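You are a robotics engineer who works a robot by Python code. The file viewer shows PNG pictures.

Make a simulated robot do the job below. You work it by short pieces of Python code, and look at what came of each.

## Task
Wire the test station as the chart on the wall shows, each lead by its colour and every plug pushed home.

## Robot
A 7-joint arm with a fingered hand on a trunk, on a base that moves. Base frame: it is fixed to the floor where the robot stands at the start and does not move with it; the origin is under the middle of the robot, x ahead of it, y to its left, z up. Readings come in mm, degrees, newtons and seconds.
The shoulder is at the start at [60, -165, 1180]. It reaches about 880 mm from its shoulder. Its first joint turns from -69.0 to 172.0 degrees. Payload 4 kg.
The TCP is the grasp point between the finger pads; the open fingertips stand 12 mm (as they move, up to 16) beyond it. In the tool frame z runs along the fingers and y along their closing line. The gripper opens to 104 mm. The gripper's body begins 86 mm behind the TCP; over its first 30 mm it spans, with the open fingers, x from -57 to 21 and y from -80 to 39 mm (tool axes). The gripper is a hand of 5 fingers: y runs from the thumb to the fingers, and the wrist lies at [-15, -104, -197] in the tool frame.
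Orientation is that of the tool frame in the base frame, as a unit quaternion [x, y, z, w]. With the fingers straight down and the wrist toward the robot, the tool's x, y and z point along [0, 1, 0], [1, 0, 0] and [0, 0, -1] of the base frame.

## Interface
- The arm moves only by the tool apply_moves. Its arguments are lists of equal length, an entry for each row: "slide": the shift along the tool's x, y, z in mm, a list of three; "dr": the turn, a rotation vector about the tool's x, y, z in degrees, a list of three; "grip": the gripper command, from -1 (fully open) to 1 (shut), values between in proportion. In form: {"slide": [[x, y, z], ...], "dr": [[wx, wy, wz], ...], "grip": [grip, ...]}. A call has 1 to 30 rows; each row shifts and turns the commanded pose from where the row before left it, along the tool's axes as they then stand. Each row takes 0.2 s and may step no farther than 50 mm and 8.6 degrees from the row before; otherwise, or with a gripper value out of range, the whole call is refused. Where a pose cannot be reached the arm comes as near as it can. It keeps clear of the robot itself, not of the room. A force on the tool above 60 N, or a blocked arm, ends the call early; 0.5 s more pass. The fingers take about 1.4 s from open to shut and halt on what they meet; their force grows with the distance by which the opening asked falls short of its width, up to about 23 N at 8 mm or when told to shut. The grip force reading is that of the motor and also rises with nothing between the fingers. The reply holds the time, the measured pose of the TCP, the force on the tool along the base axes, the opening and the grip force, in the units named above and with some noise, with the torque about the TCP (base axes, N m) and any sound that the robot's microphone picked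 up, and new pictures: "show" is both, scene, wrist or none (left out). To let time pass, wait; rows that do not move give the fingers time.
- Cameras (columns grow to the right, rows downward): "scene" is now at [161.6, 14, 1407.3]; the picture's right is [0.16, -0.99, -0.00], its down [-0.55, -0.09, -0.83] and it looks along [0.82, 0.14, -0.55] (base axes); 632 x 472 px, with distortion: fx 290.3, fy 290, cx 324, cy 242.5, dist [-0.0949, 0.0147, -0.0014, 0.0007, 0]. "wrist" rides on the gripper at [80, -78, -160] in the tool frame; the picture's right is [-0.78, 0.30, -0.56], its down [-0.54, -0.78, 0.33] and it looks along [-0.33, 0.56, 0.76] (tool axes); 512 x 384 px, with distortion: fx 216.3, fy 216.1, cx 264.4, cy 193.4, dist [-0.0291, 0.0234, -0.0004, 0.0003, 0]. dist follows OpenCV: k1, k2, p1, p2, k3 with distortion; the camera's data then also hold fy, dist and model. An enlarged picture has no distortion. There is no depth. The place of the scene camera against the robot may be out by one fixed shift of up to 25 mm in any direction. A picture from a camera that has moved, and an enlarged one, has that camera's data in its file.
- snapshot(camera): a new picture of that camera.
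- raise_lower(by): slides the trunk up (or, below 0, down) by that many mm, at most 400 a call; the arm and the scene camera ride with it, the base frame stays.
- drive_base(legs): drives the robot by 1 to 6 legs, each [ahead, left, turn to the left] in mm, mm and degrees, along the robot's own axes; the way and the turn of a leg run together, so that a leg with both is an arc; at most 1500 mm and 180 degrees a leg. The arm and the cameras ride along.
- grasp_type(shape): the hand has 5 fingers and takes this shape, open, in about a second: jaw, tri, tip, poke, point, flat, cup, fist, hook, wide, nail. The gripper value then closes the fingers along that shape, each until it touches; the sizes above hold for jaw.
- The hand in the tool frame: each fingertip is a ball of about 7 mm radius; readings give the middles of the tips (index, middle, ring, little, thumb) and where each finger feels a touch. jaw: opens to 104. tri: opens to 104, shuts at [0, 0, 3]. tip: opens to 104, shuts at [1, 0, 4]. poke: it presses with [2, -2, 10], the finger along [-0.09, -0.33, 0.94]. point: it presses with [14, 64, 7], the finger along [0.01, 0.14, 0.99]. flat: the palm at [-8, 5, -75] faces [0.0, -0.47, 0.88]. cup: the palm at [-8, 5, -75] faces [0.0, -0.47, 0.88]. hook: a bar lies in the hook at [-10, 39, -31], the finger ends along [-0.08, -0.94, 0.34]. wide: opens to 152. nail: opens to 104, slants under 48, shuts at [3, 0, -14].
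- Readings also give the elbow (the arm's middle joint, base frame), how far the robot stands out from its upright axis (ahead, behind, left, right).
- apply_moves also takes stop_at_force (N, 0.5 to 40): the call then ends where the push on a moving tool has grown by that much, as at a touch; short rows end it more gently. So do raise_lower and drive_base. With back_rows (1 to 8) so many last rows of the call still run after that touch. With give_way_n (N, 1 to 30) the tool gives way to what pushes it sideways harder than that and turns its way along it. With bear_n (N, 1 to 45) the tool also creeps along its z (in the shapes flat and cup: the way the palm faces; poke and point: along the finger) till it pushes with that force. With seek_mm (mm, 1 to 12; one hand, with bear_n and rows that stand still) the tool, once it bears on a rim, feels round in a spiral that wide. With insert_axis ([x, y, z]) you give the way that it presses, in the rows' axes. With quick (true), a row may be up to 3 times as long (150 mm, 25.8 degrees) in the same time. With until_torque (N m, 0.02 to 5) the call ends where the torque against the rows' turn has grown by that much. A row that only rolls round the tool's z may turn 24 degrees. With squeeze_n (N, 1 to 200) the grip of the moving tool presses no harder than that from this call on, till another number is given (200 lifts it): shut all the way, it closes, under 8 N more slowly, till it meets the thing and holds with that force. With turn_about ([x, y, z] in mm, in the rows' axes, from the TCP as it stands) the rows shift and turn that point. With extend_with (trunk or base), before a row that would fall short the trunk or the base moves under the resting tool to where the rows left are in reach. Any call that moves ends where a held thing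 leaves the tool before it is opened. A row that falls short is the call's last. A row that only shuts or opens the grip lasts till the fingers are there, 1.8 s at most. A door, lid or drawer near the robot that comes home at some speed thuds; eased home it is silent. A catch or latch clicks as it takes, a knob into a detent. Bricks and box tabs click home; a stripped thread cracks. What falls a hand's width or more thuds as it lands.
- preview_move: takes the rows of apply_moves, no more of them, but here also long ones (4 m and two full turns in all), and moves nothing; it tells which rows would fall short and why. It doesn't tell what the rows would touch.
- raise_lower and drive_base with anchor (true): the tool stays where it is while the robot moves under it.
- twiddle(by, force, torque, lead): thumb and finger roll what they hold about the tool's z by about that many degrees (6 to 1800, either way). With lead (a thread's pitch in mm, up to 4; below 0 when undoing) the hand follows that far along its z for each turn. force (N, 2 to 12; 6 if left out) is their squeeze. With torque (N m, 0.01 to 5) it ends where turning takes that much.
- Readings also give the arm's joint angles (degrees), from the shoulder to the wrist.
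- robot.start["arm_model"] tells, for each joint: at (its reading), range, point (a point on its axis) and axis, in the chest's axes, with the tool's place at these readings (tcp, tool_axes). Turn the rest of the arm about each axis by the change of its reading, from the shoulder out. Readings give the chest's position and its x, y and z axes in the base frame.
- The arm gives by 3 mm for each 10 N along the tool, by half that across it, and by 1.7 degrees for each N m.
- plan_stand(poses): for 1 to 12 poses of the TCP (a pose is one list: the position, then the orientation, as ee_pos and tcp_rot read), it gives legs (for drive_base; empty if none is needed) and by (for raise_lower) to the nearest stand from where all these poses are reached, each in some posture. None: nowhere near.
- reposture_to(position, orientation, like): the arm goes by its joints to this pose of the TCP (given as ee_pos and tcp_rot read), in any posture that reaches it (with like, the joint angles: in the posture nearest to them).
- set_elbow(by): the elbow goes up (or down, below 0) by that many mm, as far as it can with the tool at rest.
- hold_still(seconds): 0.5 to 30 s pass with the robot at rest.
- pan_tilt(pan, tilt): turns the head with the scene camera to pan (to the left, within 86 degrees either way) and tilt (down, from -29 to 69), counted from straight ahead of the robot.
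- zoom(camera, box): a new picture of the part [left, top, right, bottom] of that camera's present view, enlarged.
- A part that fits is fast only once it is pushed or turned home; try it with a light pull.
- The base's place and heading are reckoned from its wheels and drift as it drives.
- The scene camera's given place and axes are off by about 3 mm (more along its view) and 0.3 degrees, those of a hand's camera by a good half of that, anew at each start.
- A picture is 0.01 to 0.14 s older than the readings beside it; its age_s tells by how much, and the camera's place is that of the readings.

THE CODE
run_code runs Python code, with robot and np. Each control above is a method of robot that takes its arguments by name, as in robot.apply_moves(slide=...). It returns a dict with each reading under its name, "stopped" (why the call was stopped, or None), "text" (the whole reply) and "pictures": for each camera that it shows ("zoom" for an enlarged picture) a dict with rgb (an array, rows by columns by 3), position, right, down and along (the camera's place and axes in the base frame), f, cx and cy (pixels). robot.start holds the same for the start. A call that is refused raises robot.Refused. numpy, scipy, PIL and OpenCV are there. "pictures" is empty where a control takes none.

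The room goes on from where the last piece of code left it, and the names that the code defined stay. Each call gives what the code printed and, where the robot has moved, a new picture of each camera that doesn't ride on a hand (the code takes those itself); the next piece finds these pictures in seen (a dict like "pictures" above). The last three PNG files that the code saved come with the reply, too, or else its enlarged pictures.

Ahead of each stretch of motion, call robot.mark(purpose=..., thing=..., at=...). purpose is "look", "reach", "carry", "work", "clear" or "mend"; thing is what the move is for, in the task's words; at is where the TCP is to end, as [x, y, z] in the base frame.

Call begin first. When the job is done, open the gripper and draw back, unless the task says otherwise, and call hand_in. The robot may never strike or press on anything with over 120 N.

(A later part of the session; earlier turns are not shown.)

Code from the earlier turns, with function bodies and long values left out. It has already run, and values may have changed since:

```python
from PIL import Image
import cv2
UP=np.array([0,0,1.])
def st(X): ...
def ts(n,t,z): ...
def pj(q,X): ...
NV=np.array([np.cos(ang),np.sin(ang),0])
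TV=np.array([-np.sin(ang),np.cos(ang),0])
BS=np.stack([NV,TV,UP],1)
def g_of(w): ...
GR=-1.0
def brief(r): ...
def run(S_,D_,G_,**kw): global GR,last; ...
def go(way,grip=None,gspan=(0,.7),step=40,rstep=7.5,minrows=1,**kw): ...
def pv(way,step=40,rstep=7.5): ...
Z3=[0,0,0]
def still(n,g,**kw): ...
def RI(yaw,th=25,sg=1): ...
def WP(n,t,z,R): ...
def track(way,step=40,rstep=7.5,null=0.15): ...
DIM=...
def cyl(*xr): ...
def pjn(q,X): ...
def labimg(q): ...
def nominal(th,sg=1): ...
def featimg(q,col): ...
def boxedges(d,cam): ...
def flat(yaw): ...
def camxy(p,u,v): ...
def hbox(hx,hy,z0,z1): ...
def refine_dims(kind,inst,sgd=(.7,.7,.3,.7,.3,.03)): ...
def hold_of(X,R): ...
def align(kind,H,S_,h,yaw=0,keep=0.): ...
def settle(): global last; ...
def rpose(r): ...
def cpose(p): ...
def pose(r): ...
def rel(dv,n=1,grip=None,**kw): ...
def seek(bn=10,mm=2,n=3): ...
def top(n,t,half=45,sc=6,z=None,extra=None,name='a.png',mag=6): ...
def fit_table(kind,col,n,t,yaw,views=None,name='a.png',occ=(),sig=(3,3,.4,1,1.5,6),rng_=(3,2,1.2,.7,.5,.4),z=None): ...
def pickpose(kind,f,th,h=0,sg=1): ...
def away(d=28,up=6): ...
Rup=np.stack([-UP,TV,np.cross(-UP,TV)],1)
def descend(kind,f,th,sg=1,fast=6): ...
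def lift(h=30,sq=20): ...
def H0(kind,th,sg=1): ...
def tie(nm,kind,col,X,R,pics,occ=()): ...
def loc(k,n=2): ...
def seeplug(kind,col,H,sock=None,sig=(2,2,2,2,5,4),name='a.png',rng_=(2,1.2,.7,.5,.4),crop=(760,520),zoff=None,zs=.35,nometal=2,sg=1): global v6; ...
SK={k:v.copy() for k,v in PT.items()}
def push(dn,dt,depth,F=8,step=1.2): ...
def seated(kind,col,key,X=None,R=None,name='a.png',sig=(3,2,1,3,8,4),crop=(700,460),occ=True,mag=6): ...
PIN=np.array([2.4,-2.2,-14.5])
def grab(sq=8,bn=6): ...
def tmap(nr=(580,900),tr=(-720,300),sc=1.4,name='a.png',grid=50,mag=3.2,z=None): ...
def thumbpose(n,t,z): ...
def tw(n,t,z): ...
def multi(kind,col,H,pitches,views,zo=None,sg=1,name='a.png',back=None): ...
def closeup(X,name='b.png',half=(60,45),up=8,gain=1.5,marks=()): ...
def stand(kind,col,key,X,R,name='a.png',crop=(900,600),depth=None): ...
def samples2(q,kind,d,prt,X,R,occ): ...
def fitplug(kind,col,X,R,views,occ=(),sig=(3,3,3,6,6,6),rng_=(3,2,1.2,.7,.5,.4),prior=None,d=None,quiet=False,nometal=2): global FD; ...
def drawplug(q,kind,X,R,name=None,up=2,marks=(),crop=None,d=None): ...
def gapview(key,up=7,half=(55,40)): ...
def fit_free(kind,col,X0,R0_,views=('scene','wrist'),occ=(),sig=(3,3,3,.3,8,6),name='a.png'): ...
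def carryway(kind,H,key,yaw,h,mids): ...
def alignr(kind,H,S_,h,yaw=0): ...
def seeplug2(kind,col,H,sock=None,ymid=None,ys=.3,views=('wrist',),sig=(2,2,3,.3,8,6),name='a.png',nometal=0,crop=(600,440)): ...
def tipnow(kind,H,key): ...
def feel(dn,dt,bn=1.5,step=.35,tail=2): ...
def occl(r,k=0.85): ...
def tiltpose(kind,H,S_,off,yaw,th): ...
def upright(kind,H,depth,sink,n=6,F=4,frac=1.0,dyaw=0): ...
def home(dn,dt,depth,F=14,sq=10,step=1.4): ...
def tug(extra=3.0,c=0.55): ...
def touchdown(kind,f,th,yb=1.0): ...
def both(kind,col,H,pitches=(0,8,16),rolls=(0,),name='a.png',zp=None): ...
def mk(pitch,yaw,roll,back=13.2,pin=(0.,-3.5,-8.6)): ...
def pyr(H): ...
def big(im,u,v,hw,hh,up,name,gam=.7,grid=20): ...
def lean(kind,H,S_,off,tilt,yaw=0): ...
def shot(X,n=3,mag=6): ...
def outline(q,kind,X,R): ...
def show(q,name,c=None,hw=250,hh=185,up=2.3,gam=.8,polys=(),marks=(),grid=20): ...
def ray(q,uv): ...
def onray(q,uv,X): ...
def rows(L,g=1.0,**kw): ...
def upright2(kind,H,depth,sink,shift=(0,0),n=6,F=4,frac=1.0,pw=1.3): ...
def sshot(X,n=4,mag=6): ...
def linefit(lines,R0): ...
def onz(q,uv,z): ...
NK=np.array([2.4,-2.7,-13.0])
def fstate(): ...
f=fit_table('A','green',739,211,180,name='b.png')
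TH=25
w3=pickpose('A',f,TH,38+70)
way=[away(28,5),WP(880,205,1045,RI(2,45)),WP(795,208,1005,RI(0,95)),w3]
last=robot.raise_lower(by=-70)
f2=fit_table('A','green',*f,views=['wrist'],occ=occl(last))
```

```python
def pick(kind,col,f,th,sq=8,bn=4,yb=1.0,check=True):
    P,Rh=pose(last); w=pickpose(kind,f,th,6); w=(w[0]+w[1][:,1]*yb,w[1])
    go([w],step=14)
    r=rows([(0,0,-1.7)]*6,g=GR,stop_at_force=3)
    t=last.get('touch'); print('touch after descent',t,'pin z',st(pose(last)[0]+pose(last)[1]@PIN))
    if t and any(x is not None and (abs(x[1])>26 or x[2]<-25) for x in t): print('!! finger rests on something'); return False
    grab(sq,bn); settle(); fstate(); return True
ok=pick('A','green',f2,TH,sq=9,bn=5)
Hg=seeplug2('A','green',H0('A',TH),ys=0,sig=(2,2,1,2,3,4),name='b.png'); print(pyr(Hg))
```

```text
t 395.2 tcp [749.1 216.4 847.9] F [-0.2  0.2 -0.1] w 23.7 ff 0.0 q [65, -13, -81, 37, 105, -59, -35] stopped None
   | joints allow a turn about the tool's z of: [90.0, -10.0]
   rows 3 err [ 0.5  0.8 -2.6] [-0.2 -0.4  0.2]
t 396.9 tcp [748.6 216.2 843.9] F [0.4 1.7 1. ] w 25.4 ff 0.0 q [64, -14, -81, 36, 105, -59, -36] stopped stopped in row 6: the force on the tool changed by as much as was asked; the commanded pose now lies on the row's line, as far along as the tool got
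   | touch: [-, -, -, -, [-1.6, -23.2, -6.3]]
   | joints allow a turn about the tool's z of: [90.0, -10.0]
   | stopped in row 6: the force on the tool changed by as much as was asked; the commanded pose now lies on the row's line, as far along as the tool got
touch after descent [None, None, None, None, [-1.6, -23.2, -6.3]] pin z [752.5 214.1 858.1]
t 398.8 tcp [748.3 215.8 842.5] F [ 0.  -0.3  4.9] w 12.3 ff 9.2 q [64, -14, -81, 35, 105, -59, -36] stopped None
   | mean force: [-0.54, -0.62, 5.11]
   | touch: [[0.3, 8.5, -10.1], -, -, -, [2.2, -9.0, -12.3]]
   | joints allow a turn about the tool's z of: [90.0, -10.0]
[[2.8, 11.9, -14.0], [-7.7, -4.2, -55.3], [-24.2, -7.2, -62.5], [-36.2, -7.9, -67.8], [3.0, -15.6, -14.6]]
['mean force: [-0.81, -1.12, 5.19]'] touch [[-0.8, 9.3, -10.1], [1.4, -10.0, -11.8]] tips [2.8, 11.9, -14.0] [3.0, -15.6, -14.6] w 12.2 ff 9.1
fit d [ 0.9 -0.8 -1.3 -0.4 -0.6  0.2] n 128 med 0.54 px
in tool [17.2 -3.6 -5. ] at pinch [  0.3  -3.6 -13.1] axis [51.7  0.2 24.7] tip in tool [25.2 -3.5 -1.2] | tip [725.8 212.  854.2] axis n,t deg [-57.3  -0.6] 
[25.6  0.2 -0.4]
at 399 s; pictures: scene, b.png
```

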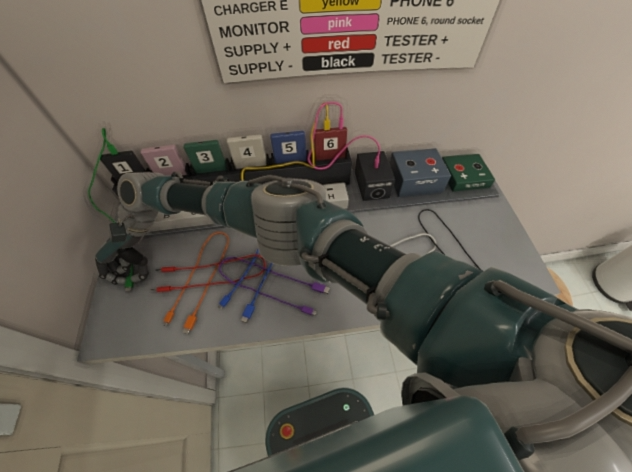

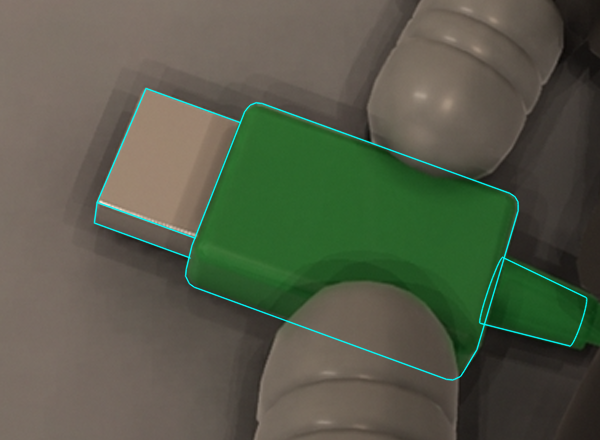

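```python
H=Hg
robot.mark(purpose='carry',thing='big plug of the green lead to Charger C',at=(SK['C']+UP*25).tolist())
wf=lean('A',H,SK['C'],(0,0,16),6)
P,Rh=pose(last)
way=[(P+UP*35+NV*6,Rh),WP(800,165,955,RI(0,85)),WP(870,95,965,RI(0,45)),wf]; track(way,step=32); pv(way,step=32)
r=go(way,step=32,squeeze_n=10); settle(); fstate()
H=seeplug2('A','green',H,SK['C'],ys=0,sig=(1,.4,.8,3,6,2),name='b.png'); print(pyr(H))
P0,R0=pose(last); q=shot(SK['C']+UP*20)
show(q,'a.png',polys=outline(q,'A',P0+R0@H[0],R0@H[1]),marks=[SK['C']])
```

```text
0 [748. 216. 843.] [ 63. -14. -78.  35. 103. -60. -37.] e0 0 wr [ 845.  113. 1016.] el [ 680. -152. 1088.]
3 [770. 203. 910.] [ 69.  -5. -79.  57.  91. -58. -22.] e0 0 wr [ 830.   99. 1099.] el [ 714. -199. 1113.]
6 [813. 159. 944.] [ 74.   7. -84.  79.  68. -53.  -8.] e0 0 wr [ 793.   54. 1141.] el [ 739. -262. 1139.]
9 [856. 118. 955.] [ 73.  14. -86.  93.  40. -53.   0.] e0 0 wr [ 760.   13. 1128.] el [ 741. -307. 1134.]
12 [911.  79. 940.] [ 64.  19. -86.  95.  10. -49.   1.] e0 0 wr [ 758.  -24. 1066.] el [ 724. -342. 1091.]
13 [922.  73. 931.] [ 62.  20. -85.  93.   4. -47.   1.] e0 0 wr [ 761.  -30. 1047.] el [ 717. -346. 1077.]
13 rows: every row is in reach
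fingertips at the last pose, as now bent (base frame): [[850.0, 334.0, 934.0], [823.0, 312.0, 966.0], [827.0, 310.0, 984.0], [829.0, 310.0, 997.0], [856.0, 308.0, 934.0]]
t 402.3 tcp [920.8  70.3 928.4] F [-0.6  0.5  0. ] w 10.5 ff 10.3 q [75, 19, -102, 94, 4, -47, 19] stopped None
   | touch: [[0.2, 7.3, -10.3], -, -, -, [2.5, -9.0, -12.1]]
   | joints allow a turn about the tool's z of: [140.0, -190.0]
   rows 13 err [-1.4 -2.3 -2.5] [-0.2  0.3 -0.1]
['mean force: [0.11, -0.02, -0.23]'] touch [[0.4, 7.8, -9.9], [1.8, -9.2, -12.3]] tips [4.3, 12.5, -12.7] [3.3, -13.8, -14.6] w 10.5 ff 10.0
fit d [ 0.1 -1.2  1.4 -0.9  0.4 -5.1] n 124 med 0.23 px
in tool [16.7 -4.8 -3.7] at pinch [  1.1  -3.2 -11.1] axis [51.6 -5.  24.4] tip in tool [24.7 -5.5  0.1] | tip [908.1  65.1 908. ] axis n,t deg [-6.5 -5.3] ('tip-socket', array([ 0.2, -3.9, 13.9]))
[25.3 -5.  -1.3]
at 403 s; pictures: scene, b.png, a.png
```

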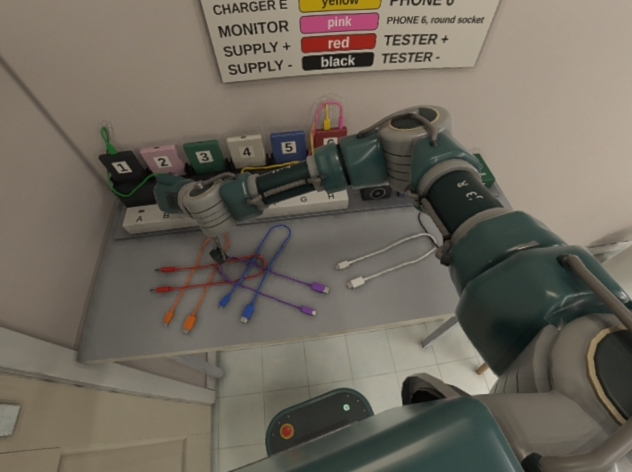

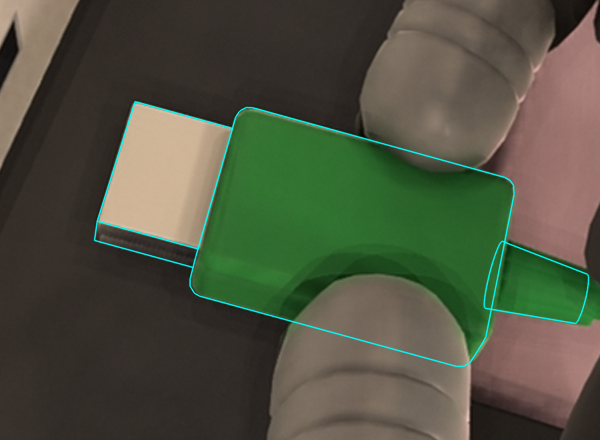

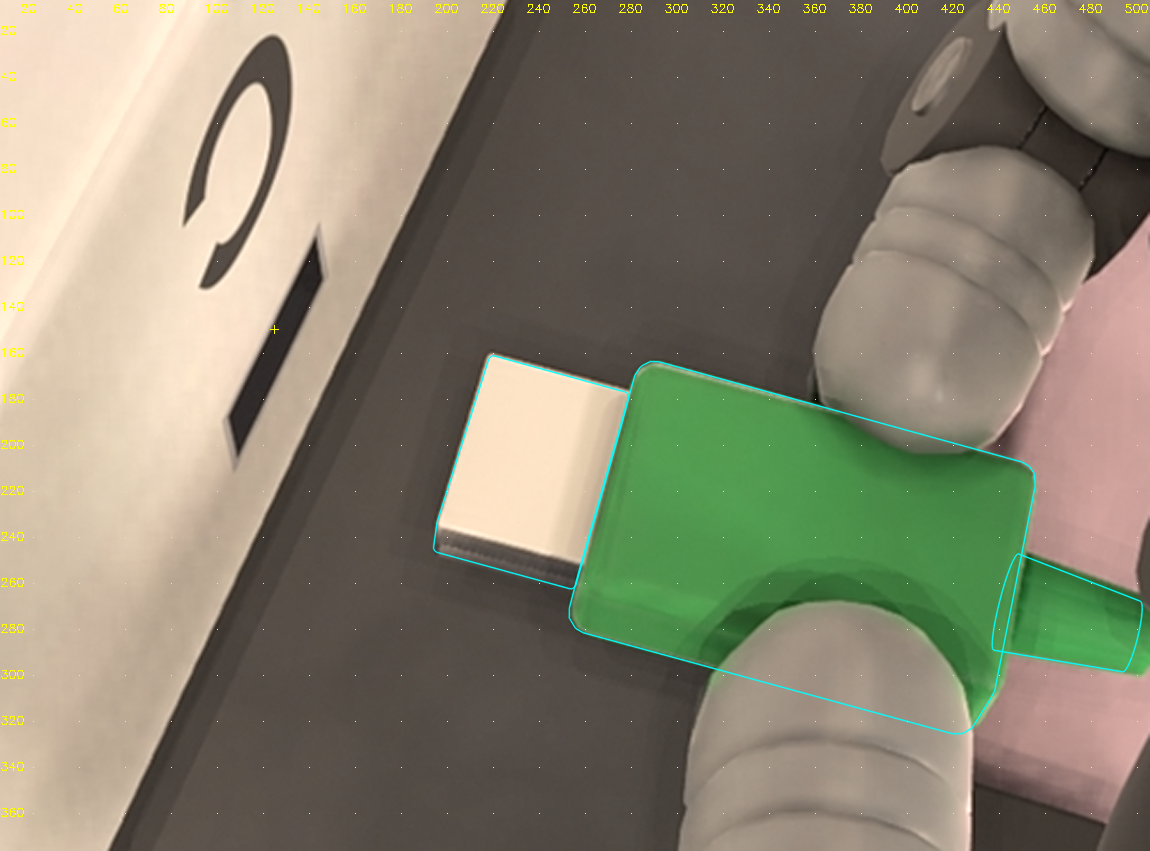

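```python
Sx=onray(q,(125.9,157.7),SK['C']); print(st(Sx-SK['C']))
robot.mark(purpose='work',thing='green big plug into Charger C',at=(SK['C']+UP*22).tolist())
r=go([lean('A',H,Sx,(0.0,0,2.0),5)],step=7,minrows=3); settle()
H=seeplug2('A','green',H,Sx,ys=0,sig=(1,.3,.6,2,6,2),name='b.png'); print(pyr(H))
q=shot(SK['C']+UP*3); show(q,'a.png',hw=100,hh=75,up=5.6,marks=[Sx],grid=10)
```

```text
[ 0.5 -0.8  0.5]
t 404.4 tcp [922.3  73.6 917.3] F [ 0.1 -0.5  0.1] w 10.5 ff 10.0 q [69, 19, -99, 93, -7, -47, 24] stopped None
   | touch: [[0.7, 7.9, -10.3], -, -, -, [2.3, -9.4, -11.8]]
   | joints allow a turn about the tool's z of: [130.0, -200.0]
   rows 3 err [ 1.3  2.1 -1. ] [-0.   0.  -0.1]
fit d [-0.2 -0.2 -0.4  0.7  0.9 -0.5] n 124 med 0.23 px
in tool [16.7 -4.9 -4.2] at pinch [  1.5  -3.3 -11.1] axis [51.9 -5.5 23.6] tip in tool [24.8 -5.8 -0.5] | tip [909.1  69.9 895.7] axis n,t deg [-5.9 -0.5] ('tip-socket', array([0.6, 1.7, 1.2]))
[24.4 -5.5 -0.6]
at 405 s; pictures: scene, b.png, a.png
```

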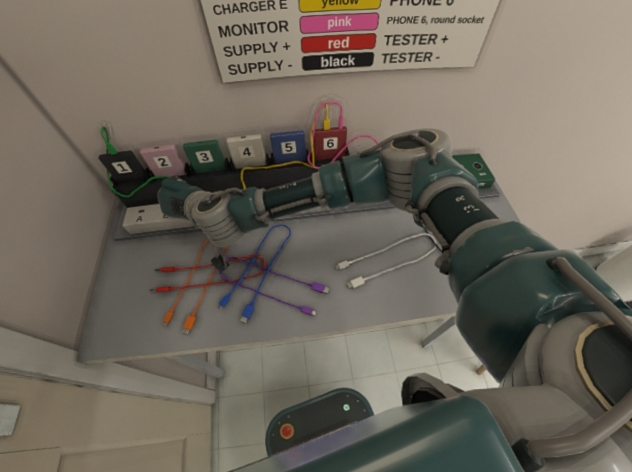

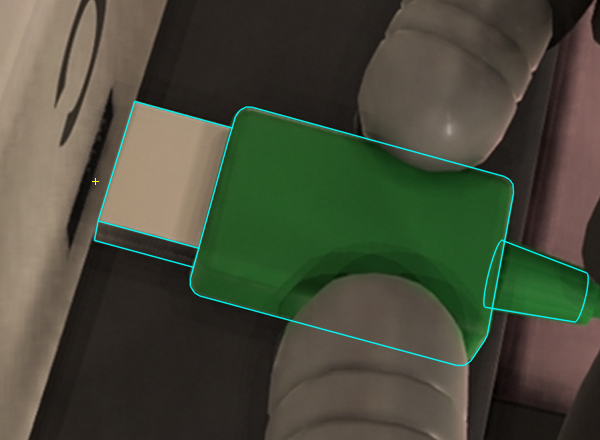

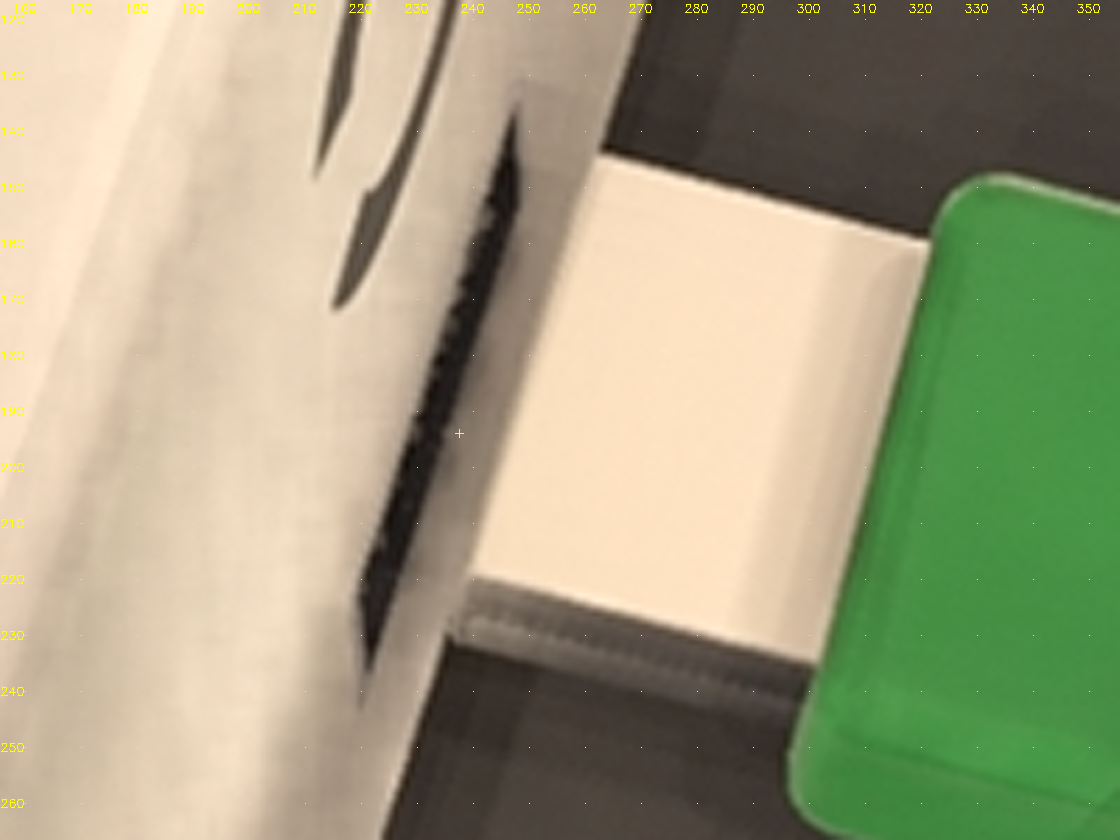

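```python
def slotpix(key,dark=True,half=(8.5,5),name=None):
    q=shot(SK[key],n=2); im=np.asarray(q['rgb']).mean(2)
    cs=np.array([SK[key]+TV*a*half[0]*1.5+NV*b*half[1]*1.2+UP*c for a in(-1,1) for b in(-1,1) for c in(-1.6,1.6)])
    m=np.zeros(im.shape,np.uint8); cv2.fillConvexPoly(m,cv2.convexHull(np.round(pjn(q,cs)).astype(np.int32)),1)
    v=im[m>0]; lo,hi=np.percentile(v,3),np.percentile(v,70); b=((im<(lo+hi)/2)&(m>0)).astype(np.uint8)
    n,lab,stt,cen=cv2.connectedComponentsWithStats(b); p=pj(q,SK[key])
    i=1+np.argmin([np.linalg.norm(cen[j]-p)+(1e3 if stt[j,4]<40 else 0) for j in range(1,n)]); w=np.clip((hi-im)/(hi-lo),0,1)*cv2.dilate((lab==i).astype(np.uint8),np.ones((3,3)))
    yy,xx=np.mgrid[:im.shape[0],:im.shape[1]]; uv=np.array([(w*xx).sum(),(w*yy).sum()])/w.sum()
    u,v_=np.round(uv).astype(int); c=cv2.copyMakeBorder(np.asarray(q['rgb']).astype(np.uint8),90,90,90,90,0)[v_:v_+180,u:u+180].copy(); c=cv2.resize(c,None,fx=2,fy=2); cv2.drawMarker(c,(181,181),(255,255,0),0,8)
    return q,uv,c
def resect(keys,ref,name='c.png'):
    o=[slotpix(k) for k in keys]; Image.fromarray(np.hstack([x[2] for x in o])).save(name)
    A=[];b=[]
    for k,(q,uv,_) in zip(keys,o):
        c,d=ray(q,uv); M=np.eye(3)-np.outer(d,d); A.append(M); b.append(M@(c-GEO[k]))
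    x=np.linalg.lstsq(np.vstack(A),np.concatenate(b),rcond=None)[0]; res=np.vstack(A)@x-np.concatenate(b)
    print('shift',st(x),'res',np.round(res.reshape(-1,3)@BS,2).tolist()); return GEO[ref]+x
GEO={k:ts(907.8,194.7-62.96*i,894.1) for i,k in enumerate('ABCDEFGH')}
print({k:np.round(st(SK[k]-GEO[k]),1).tolist() for k in GEO})
Sx=resect('BCD','C'); P0,R0=pose(last); print('tip-slot',st(P0+R0@(H[0]+H[1][:,0]*8.9)-Sx))
```

```text
{'A': [-0.0, -0.1, 0.3], 'B': [0.0, 0.0, 0.1], 'C': [0.1, 0.3, -0.1], 'D': [-0.0, 0.1, -0.0], 'E': [0.0, 0.2, -0.1], 'F': [0.1, 0.0, -0.2], 'G': [-0.3, -0.2, 0.7], 'H': [-0.1, -0.0, 0.4]}
shift [ 0.5  0.2 -0.3] res [[0.01, -0.01, 0.0], [-0.02, 0.02, -0.04], [0.01, -0.01, 0.04]]
tip-slot [0.8 0.9 1.9]
at 405 s; pictures: c.png
```

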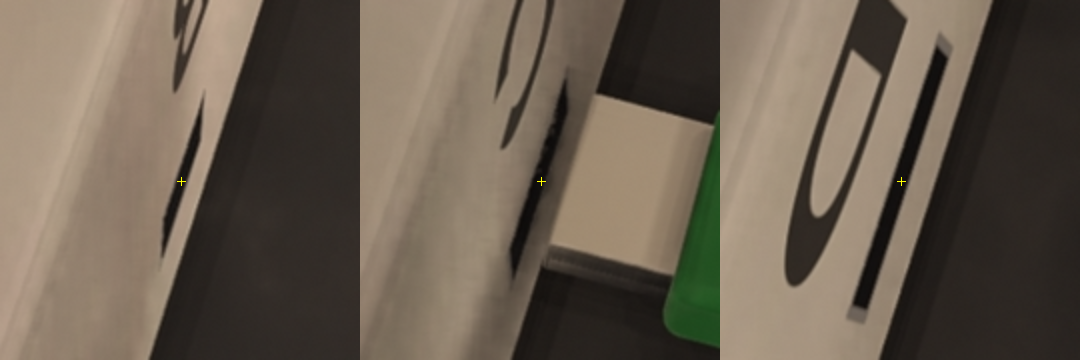

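```python
r=upright2('A',H,0,9.0,shift=(-0.8,-0.9),n=9,F=6,pw=1.25); settle(); fstate()
H=seeplug2('A','green',H,None,ys=0,sig=(2,.3,.6,2,6,2),name='b.png',nometal=99); print(pyr(H))
q=shot(SK['C']+UP*3); show(q,'a.png',hw=100,hh=75,up=5.6,marks=[Sx],grid=10)
```

```text
turn [ 0.6 -5.9  0.7]
t 407.2 tcp [919.4  71.6 912.1] F [-1.7 -1.6  6. ] w 10.4 ff 9.4 q [66, 20, -99, 92, -18, -48, 26] stopped None
   | touch: [[0.7, 6.5, -10.8], -, -, -, [0.9, -9.5, -11.7]]
   | joints allow a turn about the tool's z of: [130.0, -200.0]
['mean force: [-0.31, -0.95, 5.21]'] touch [[0.9, 7.0, -10.6], [1.3, -9.2, -12.6]] tips [3.1, 12.2, -13.7] [2.7, -14.3, -15.4] w 10.4 ff 10.2
fit d [-1.4 -0.1 -0.2  0.4  2.   0.3] n 72 med 0.30 px
in tool [15.5 -4.9 -4.9] at pinch [  1.1  -3.4 -10.8] axis [52.7 -5.2 21.8] tip in tool [23.7 -5.7 -1.5] | tip [908.2  68.  890.6] axis n,t deg [-1.8  0.3] 
[22.5 -5.2  0. ]
at 408 s; pictures: scene, b.png, a.png
```

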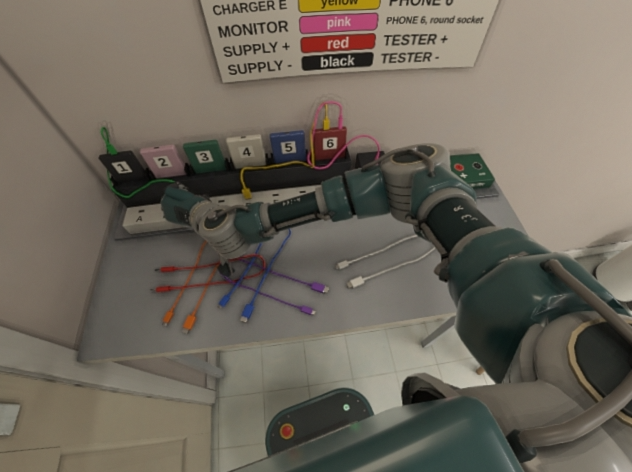

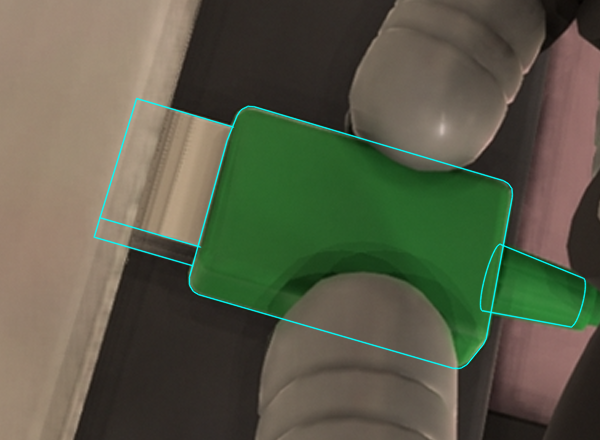

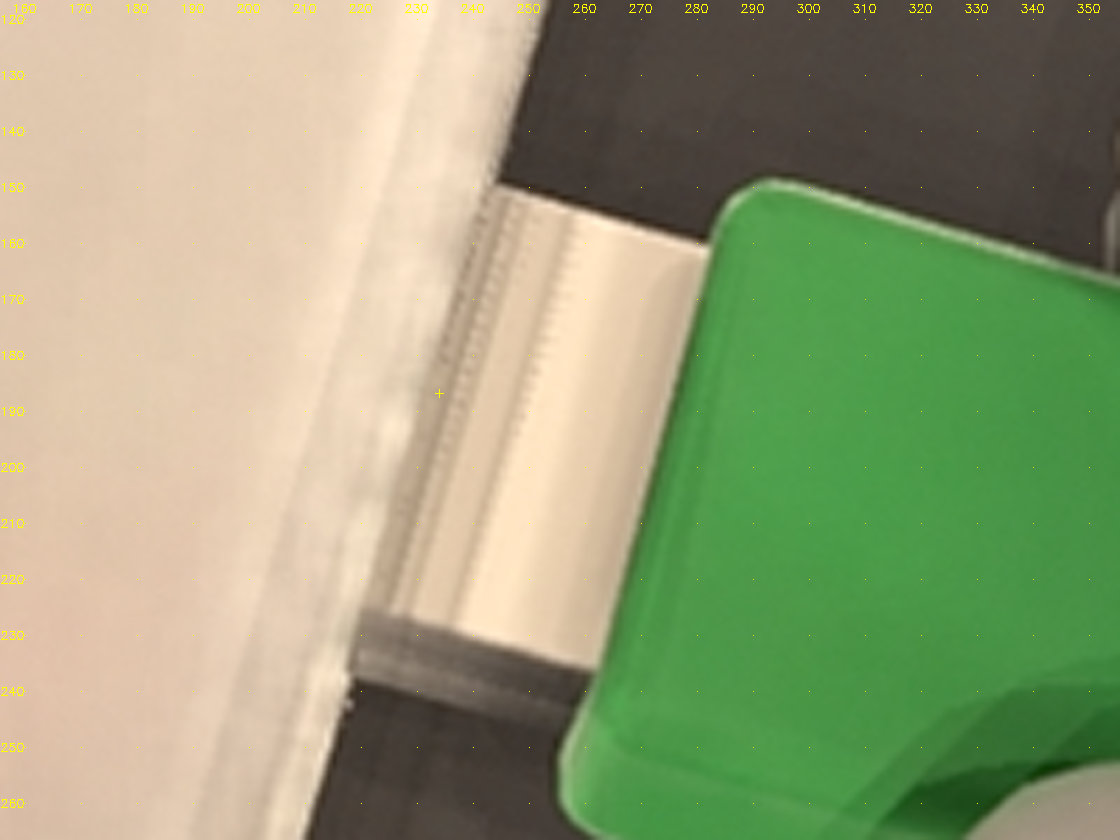

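```python
r=home(-0.2,-0.5,12,F=9,sq=17); settle(); fstate()
H=seeplug2('A','green',H,None,ys=0,sig=(3,.3,.6,2,6,2),name='b.png',nometal=99); print(pyr(H))
q=shot(SK['C']+UP*3); show(q,'a.png',hw=100,hh=75,up=5.6,marks=[Sx],grid=10)
```

```text
t 410.5 tcp [917.5  72.2 902.6] F [-2.1 -0.9  0.6] w 9.2 ff 16.7 q [65, 19, -100, 91, -19, -47, 28] stopped stopped in row 10: the force on the tool changed by as much as was asked; the commanded pose now lies on the row's line, as far along as the tool got
   | touch: [[-0.4, 7.4, -8.5], -, -, -, [-0.8, -8.5, -9.2]]
   | joints allow a turn about the tool's z of: [130.0, -200.0]
   | stopped in row 10: the force on the tool changed by as much as was asked; the commanded pose now lies on the row's line, as far along as the tool got
['mean force: [-1.75, -2.24, 0.17]'] touch [[0.5, 6.7, -8.0], [-1.6, -8.2, -9.2]] tips [3.1, 12.2, -13.7] [1.9, -14.4, -14.9] w 9.2 ff 16.7
fit d [-2.3 -0.1  0.2  0.1  1.6  1.4] n 32 med 0.57 px
in tool [13.3 -4.8 -5.6] at pinch [ -0.6  -3.8 -10.8] axis [53.4 -3.8 20.4] tip in tool [21.6 -5.3 -2.4] | tip [905.4  68.6 883.8] axis n,t deg [-3.5  1.7] 
[20.9 -3.8  0.3]
at 411 s; pictures: scene, b.png, a.png
```

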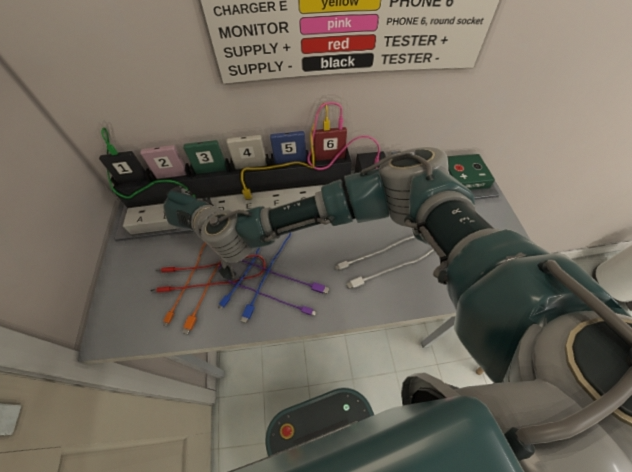

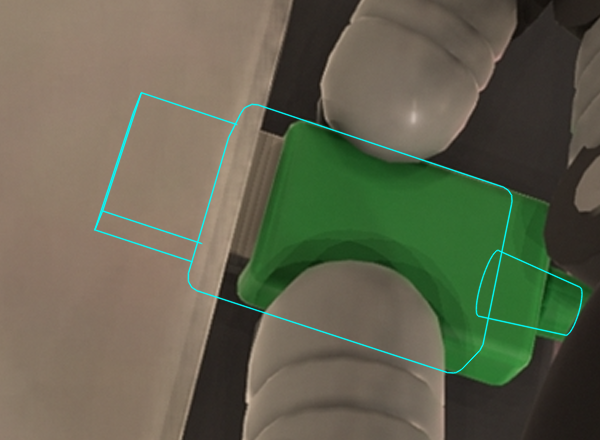

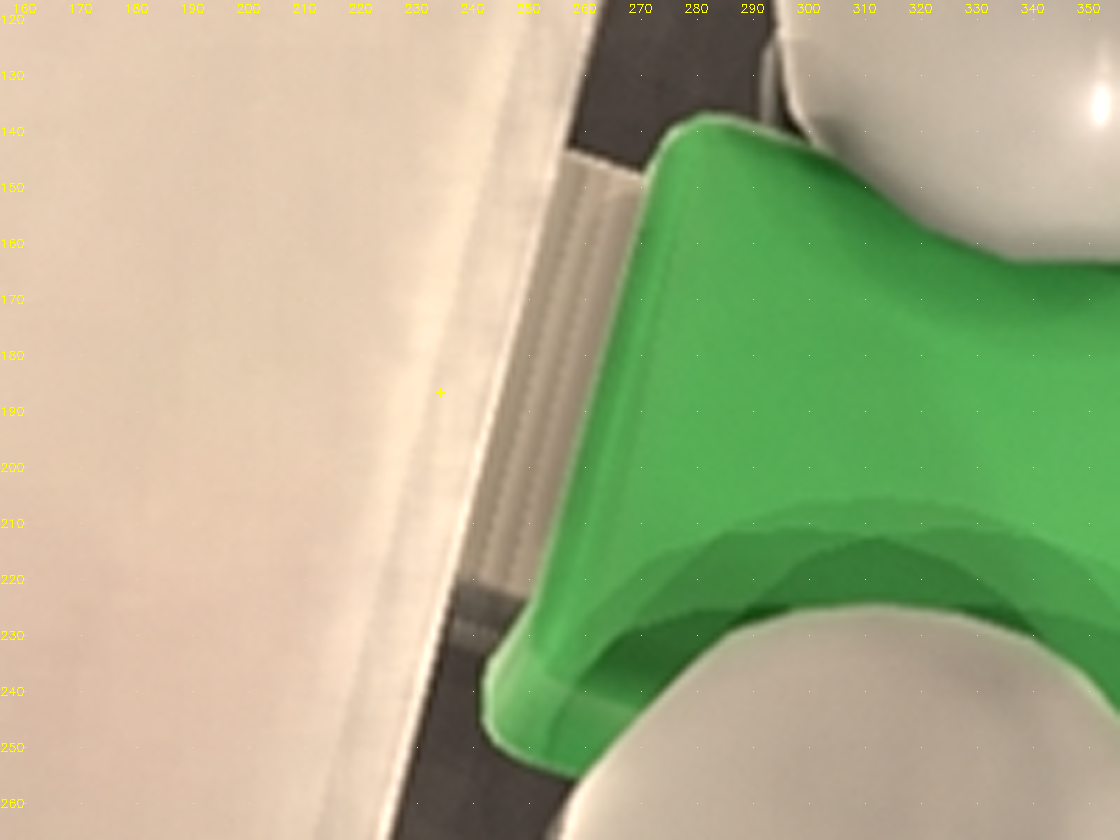

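```python
def toneck(kind,col,key,Sx,gap,opn,th=None,lean_=(0,0)):
    P0,R0=pose(last); nk=Sx+UP*(gap+DIM[kind]['L']+6.3)+BS@np.array([*lean_,0.]); Rn=R0 if th is None else th
    w=(nk-Rn@NK,Rn); robot.mark(purpose='reach',thing='neck of %s plug in %s'%(col,key),at=w[0].tolist())
    still(1,g_of(opn)); go([w],step=11,rstep=5); settle()
    return stand(kind,col,key,Sx+UP*gap,Rup)
SK['C']=Sx.copy()
X,R=toneck('A','green','C',Sx,4.7,20)
```

```text
t 412.5 tcp [919.2  71.7 903.1] F [-0.5 -0.5 -0.2] w 20.7 ff 0.1 q [64, 19, -100, 91, -19, -48, 28] stopped None
   | mean force: [-0.68, -0.43, 0.03]
   | joints allow a turn about the tool's z of: [130.0, -200.0]
t 413.5 tcp [919.9  72.2 926.9] F [ 0.1  0.2 -0.1] w 20.4 ff 0.1 q [67, 20, -99, 94, -15, -49, 25] stopped None
   | joints allow a turn about the tool's z of: [130.0, -200.0]
   rows 3 err [-1.2  0.4 -0.6] [ 0.1 -0.  -0.1]
fit d [ 1.3  0.7 -0.4 -0.3  1.2  2.4] n 108 med 0.37 px
C front-socket [-0.4  0.7  3.4] axis n,t deg [-1.2  2.4] | neck-socket [ 0.3 -0.6 35.3] neck-pin [ 3.2 -1.8 -1.4] in tool [-0.2 -1.9  3.4]
at 414 s; pictures: scene, a.png
```

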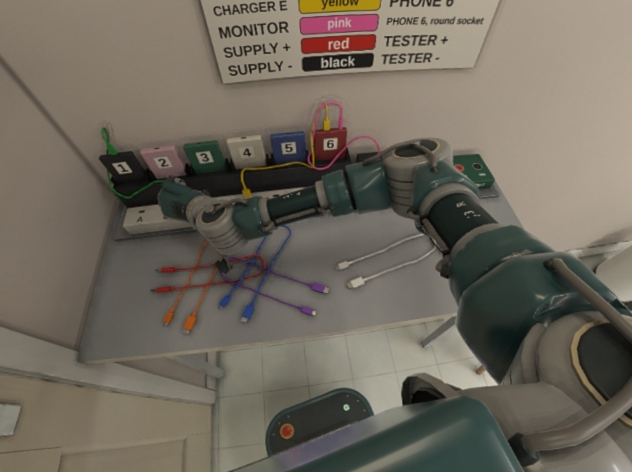

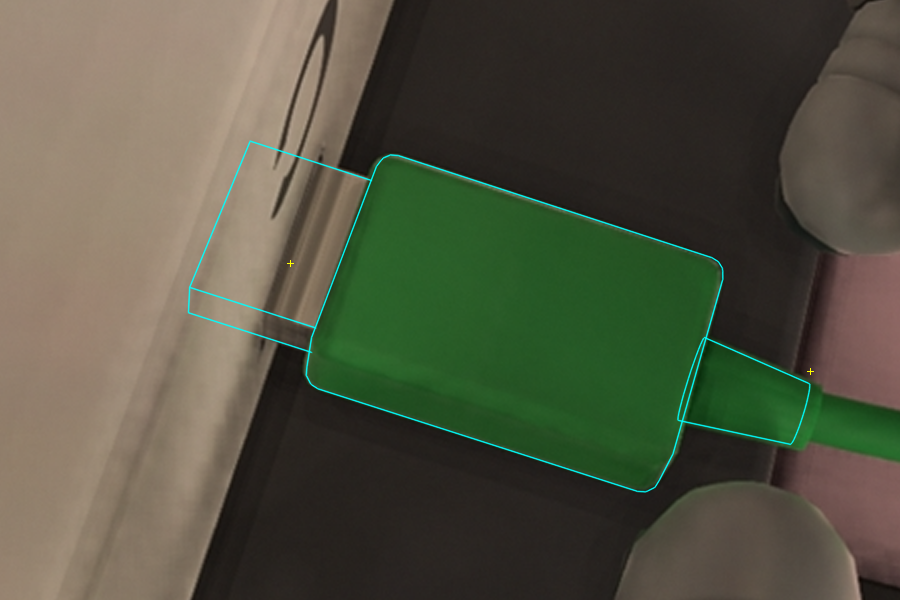

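```python
SK['C']=resect('BD','C'); X,R=stand('A','green','C',X,R)
def neckgrip(kind,X,R,opn=13,sq=4,dx=0.0):
    P0,R0=pose(last); d=R0.T@(X-R[:,0]*(DIM[kind]['L']+6.3)-P0)-NK+[dx,0,0]; print('shift in tool',d)
    run([d,Z3],[Z3]*2,[min(g_of(opn),GR+.12),1.0],squeeze_n=sq); settle(); fstate()
neckgrip('A',X,R)
X,R=stand('A','green','C',X,R)
```

```text
shift [-0.6  0.5 -0.3] res [[-0.01, 0.0, -0.1], [0.01, -0.0, 0.1]]
fit d [-0.  -0.3 -0.6 -0.2  1.8 -0.8] n 107 med 0.35 px
C front-socket [0.1 0.1 3.5] axis n,t deg [-3.   1.6] | neck-socket [ 1.7 -0.8 35.4] neck-pin [ 3.5 -1.6 -1.4] in tool [-0.3 -1.7  3.8]
shift in tool [-0.3 -1.2  2.3]
t 415.7 tcp [923.5  69.  927.1] F [-0.3 -0.2  0.2] w 3.8 ff 4.0 q [67, 20, -99, 94, -15, -48, 25] stopped None
   | touch: [[4.9, 3.3, -12.4], -, -, -, [6.4, -7.7, -7.0]]
   | joints allow a turn about the tool's z of: [130.0, -210.0]
['mean force: [-0.2, -0.23, 0.17]'] touch [[4.8, 3.2, -12.1], [7.1, -8.0, -7.2]] tips [4.0, 7.6, -12.6] [2.7, -13.2, -14.9] w 4.1 ff 4.2
fit d [-0.5 -2.1  1.1  0.6  1.6 -0.4] n 82 med 0.22 px
C front-socket [ 1.2 -2.   3.9] axis n,t deg [-4.6  1.1] | neck-socket [ 3.8 -2.6 35.7] neck-pin [ 1.7  0.1 -1.2] in tool [0.4 0.  2.1]
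at 416 s; pictures: scene, c.png, a.png
```

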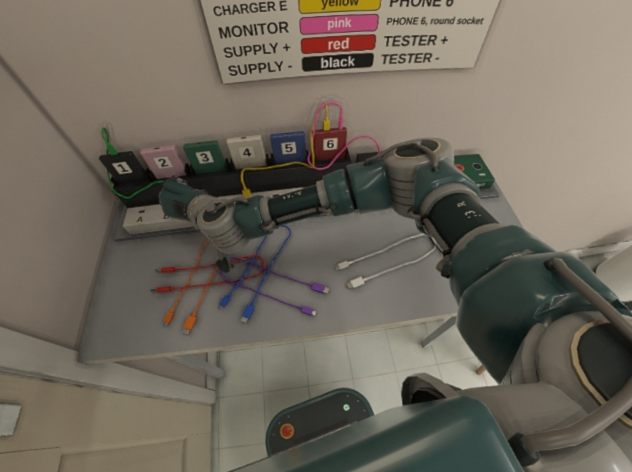

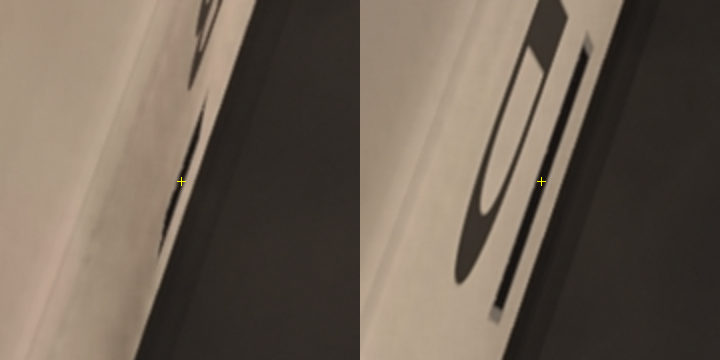

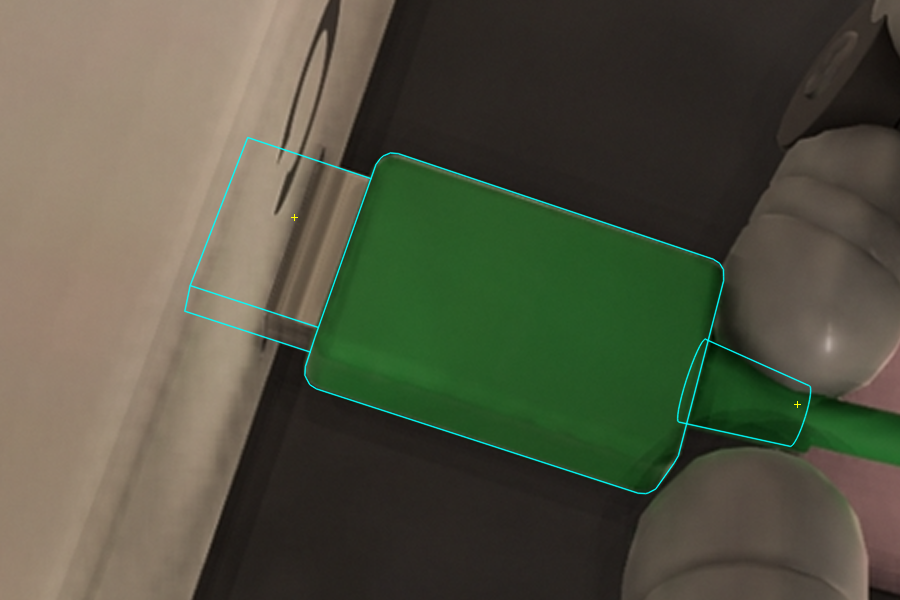

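```python
r=rows([(0,0.3,2.3),(0,0,0)],squeeze_n=5); settle(); fstate()
X,R=stand('A','green','C',X,R)
```

```text
t 416.9 tcp [922.5  70.7 926.8] F [-1.  -1.1 -3.4] w 2.7 ff 5.0 q [67, 20, -99, 94, -15, -48, 25] stopped None
   | touch: [[3.8, 1.1, -11.8], -, -, -, [7.8, -9.1, -7.0]]
   | joints allow a turn about the tool's z of: [130.0, -210.0]
['mean force: [-0.7, -0.8, -2.99]'] touch [[3.9, 2.3, -12.0], [7.6, -9.5, -7.7]] tips [4.6, 7.7, -13.3] [2.9, -13.4, -13.8] w 2.6 ff 5.2
fit d [ 1.3  1.3 -0.7 -0.1 -0.7  0.4] n 93 med 0.20 px
C front-socket [ 0.5 -0.7  2.7] axis n,t deg [-3.9  1.6] | neck-socket [ 2.6 -1.6 34.5] neck-pin [ 1.3 -0.7 -2.4] in tool [ 1.6 -0.9  2.2]
at 417 s; pictures: scene, a.png
```

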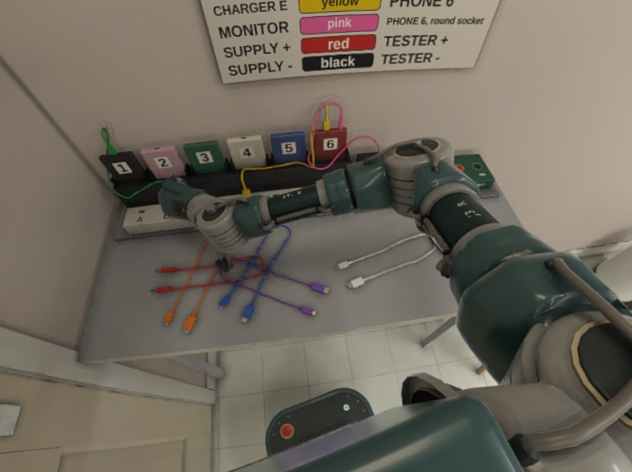

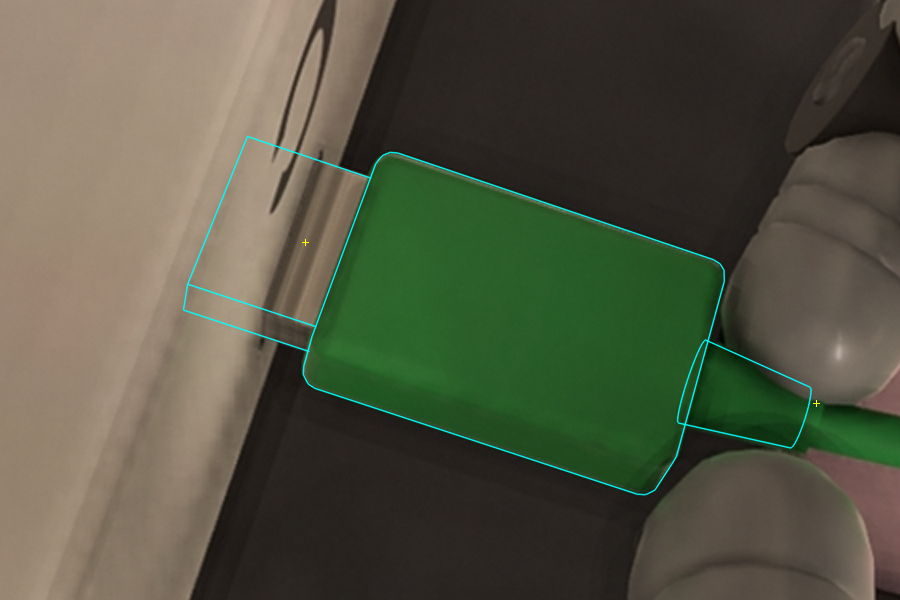

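```python
Rr=rpose(last)[1]
r=run([Z3,Rr.T@(BS@np.array([0.5,0,1.3])),Z3],[Z3]*3,[g_of(9),g_of(9),1.0],squeeze_n=5); settle(); fstate()
X,R=stand('A','green','C',X,R)
```

```text
t 419.1 tcp [924.1  70.1 930.3] F [ 0.7 -0.   0.2] w 1.4 ff 5.2 q [67, 20, -98, 94, -15, -48, 25] stopped None
   | touch: [[3.3, 0.7, -13.1], -, -, -, [4.2, -3.9, -13.0]]
   | joints allow a turn about the tool's z of: [130.0, -210.0]
['mean force: [0.23, 0.29, 0.04]'] touch [[4.0, 1.7, -13.8], [4.5, -3.9, -13.3]] tips [4.1, 6.4, -14.3] [2.6, -10.3, -14.9] w 1.2 ff 4.7
fit d [-1.2 -0.7  0.3  0.3  0.1  0.9] n 100 med 0.22 px
C front-socket [ 0.9 -1.4  3.8] axis n,t deg [-4.   2.5] | neck-socket [ 3.1 -2.8 35.6] neck-pin [ 0.5 -1.2 -4.3] in tool [ 3.6 -1.6  2.2]
at 420 s; pictures: scene, a.png
```

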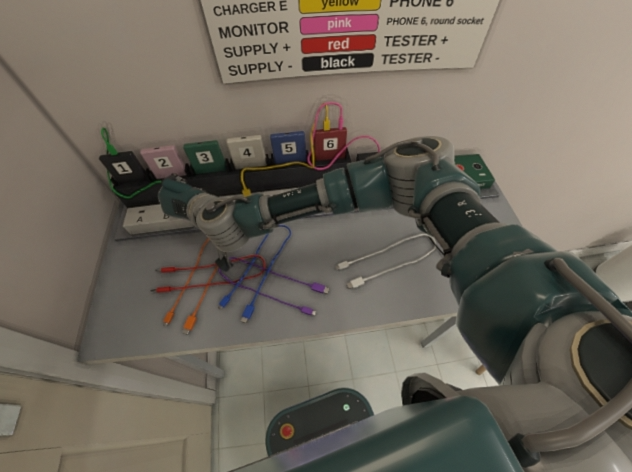

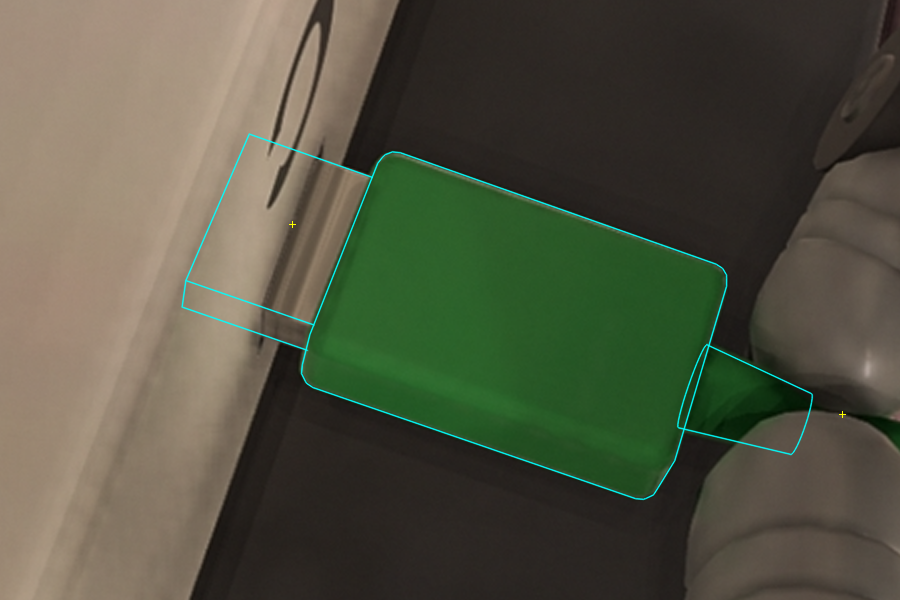

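```python
P,_R=pose(last)
robot.mark(purpose='work',thing='press green big plug home in Charger C',at=(P-UP*7).tolist())
r=home(-1.5,1.3,17,F=15,sq=7); settle(); fstate()
X,R=stand('A','green','C',X-UP*3,R)
```

```text
t 422.9 tcp [922.6  72.7 923.6] F [-0.4 -0.9  3.7] w 1.0 ff 7.3 q [66, 20, -98, 93, -16, -48, 25] stopped stopped in row 14: the force on the tool changed by as much as was asked; the commanded pose now lies on the row's line, as far along as the tool got
   | touch: [[4.0, 0.3, -13.2], -, -, -, [2.1, -3.7, -13.7]]
   | joints allow a turn about the tool's z of: [130.0, -200.0]
   | heard: snap
   | stopped in row 14: the force on the tool changed by as much as was asked; the commanded pose now lies on the row's line, as far along as the tool got
['mean force: [-0.13, -0.65, 3.78]'] touch [[4.2, 0.6, -12.6], [2.1, -3.7, -13.1]] tips [4.1, 6.4, -14.3] [1.3, -9.3, -16.1] w 1.0 ff 7.3
fit d [ 1.1  0.5 -0.4 -0.1 -1.4 -3.2] n 96 med 0.27 px
C front-socket [ 0.4 -0.9 -0.2] axis n,t deg [-2.6 -0.7] | neck-socket [ 1.9 -0.5 31.6] neck-pin [ 0.8 -1.5 -1.9] in tool [ 1.3 -1.7  1.5]
at 423 s; pictures: scene, a.png
```

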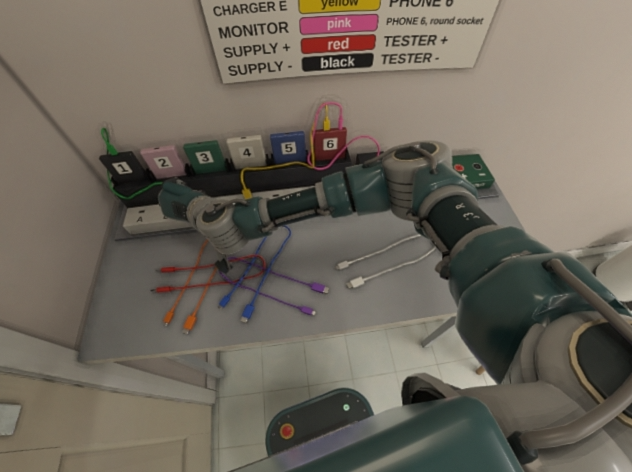

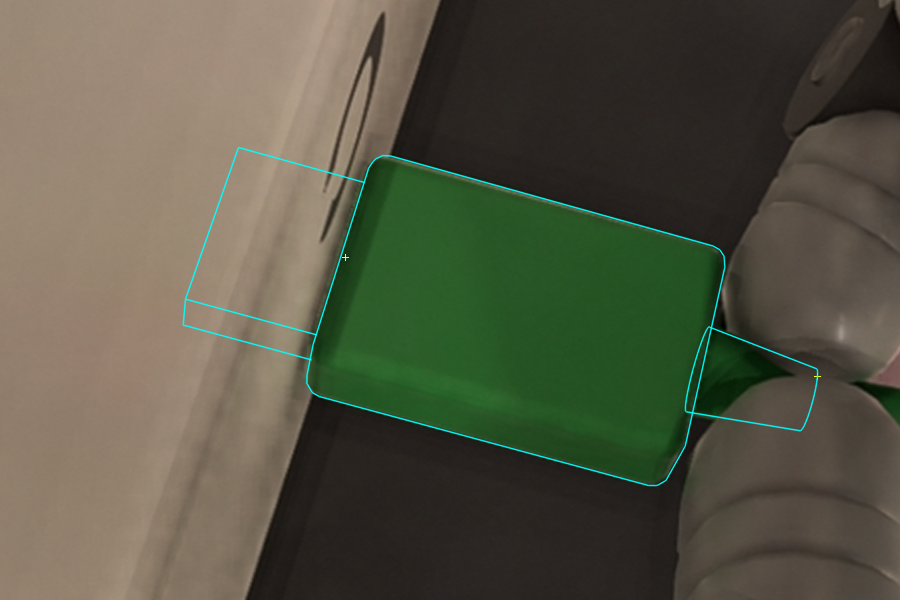

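```python
P,_R=pose(last)
robot.mark(purpose='work',thing='light pull on green plug in Charger C',at=(P+UP*3).tolist())
r=rows([(0,0,2.4),(0,0,1.2),(0,0,1.0),(0,0,1.0)]); settle(); fstate()
q=shot(SK['C']+UP*3); show(q,'a.png',hw=100,hh=75,up=4,grid=0)
q=shot(SK['E']+UP*3); show(q,'b.png',hw=100,hh=75,up=4,grid=0,c=pj(q,SK['E']+UP*3))
Image.fromarray(np.hstack([np.array(Image.open('a.png')),np.array(Image.open('b.png'))])).save('a.png')
tmap(nr=(600,900),tr=(-400,200),sc=2,name='b.png')
```

```text
t 425.2 tcp [921.1  71.5 927.8] F [-0.5  0.3  0.3] w 0.0 ff 2.9 q [67, 20, -98, 94, -15, -48, 25] stopped None
   | touch: [[5.2, -0.6, -12.5], -, -, -, [6.0, -4.1, -11.0]]
   | joints allow a turn about the tool's z of: [130.0, -200.0]
['mean force: [-0.31, 0.42, -0.17]'] touch [[6.0, -1.1, -11.6], [6.1, -3.6, -10.7]] tips [3.6, 5.7, -12.8] [3.1, -9.1, -15.4] w 0.0 ff 3.5
at 426 s; pictures: scene, a.png, b.png
```

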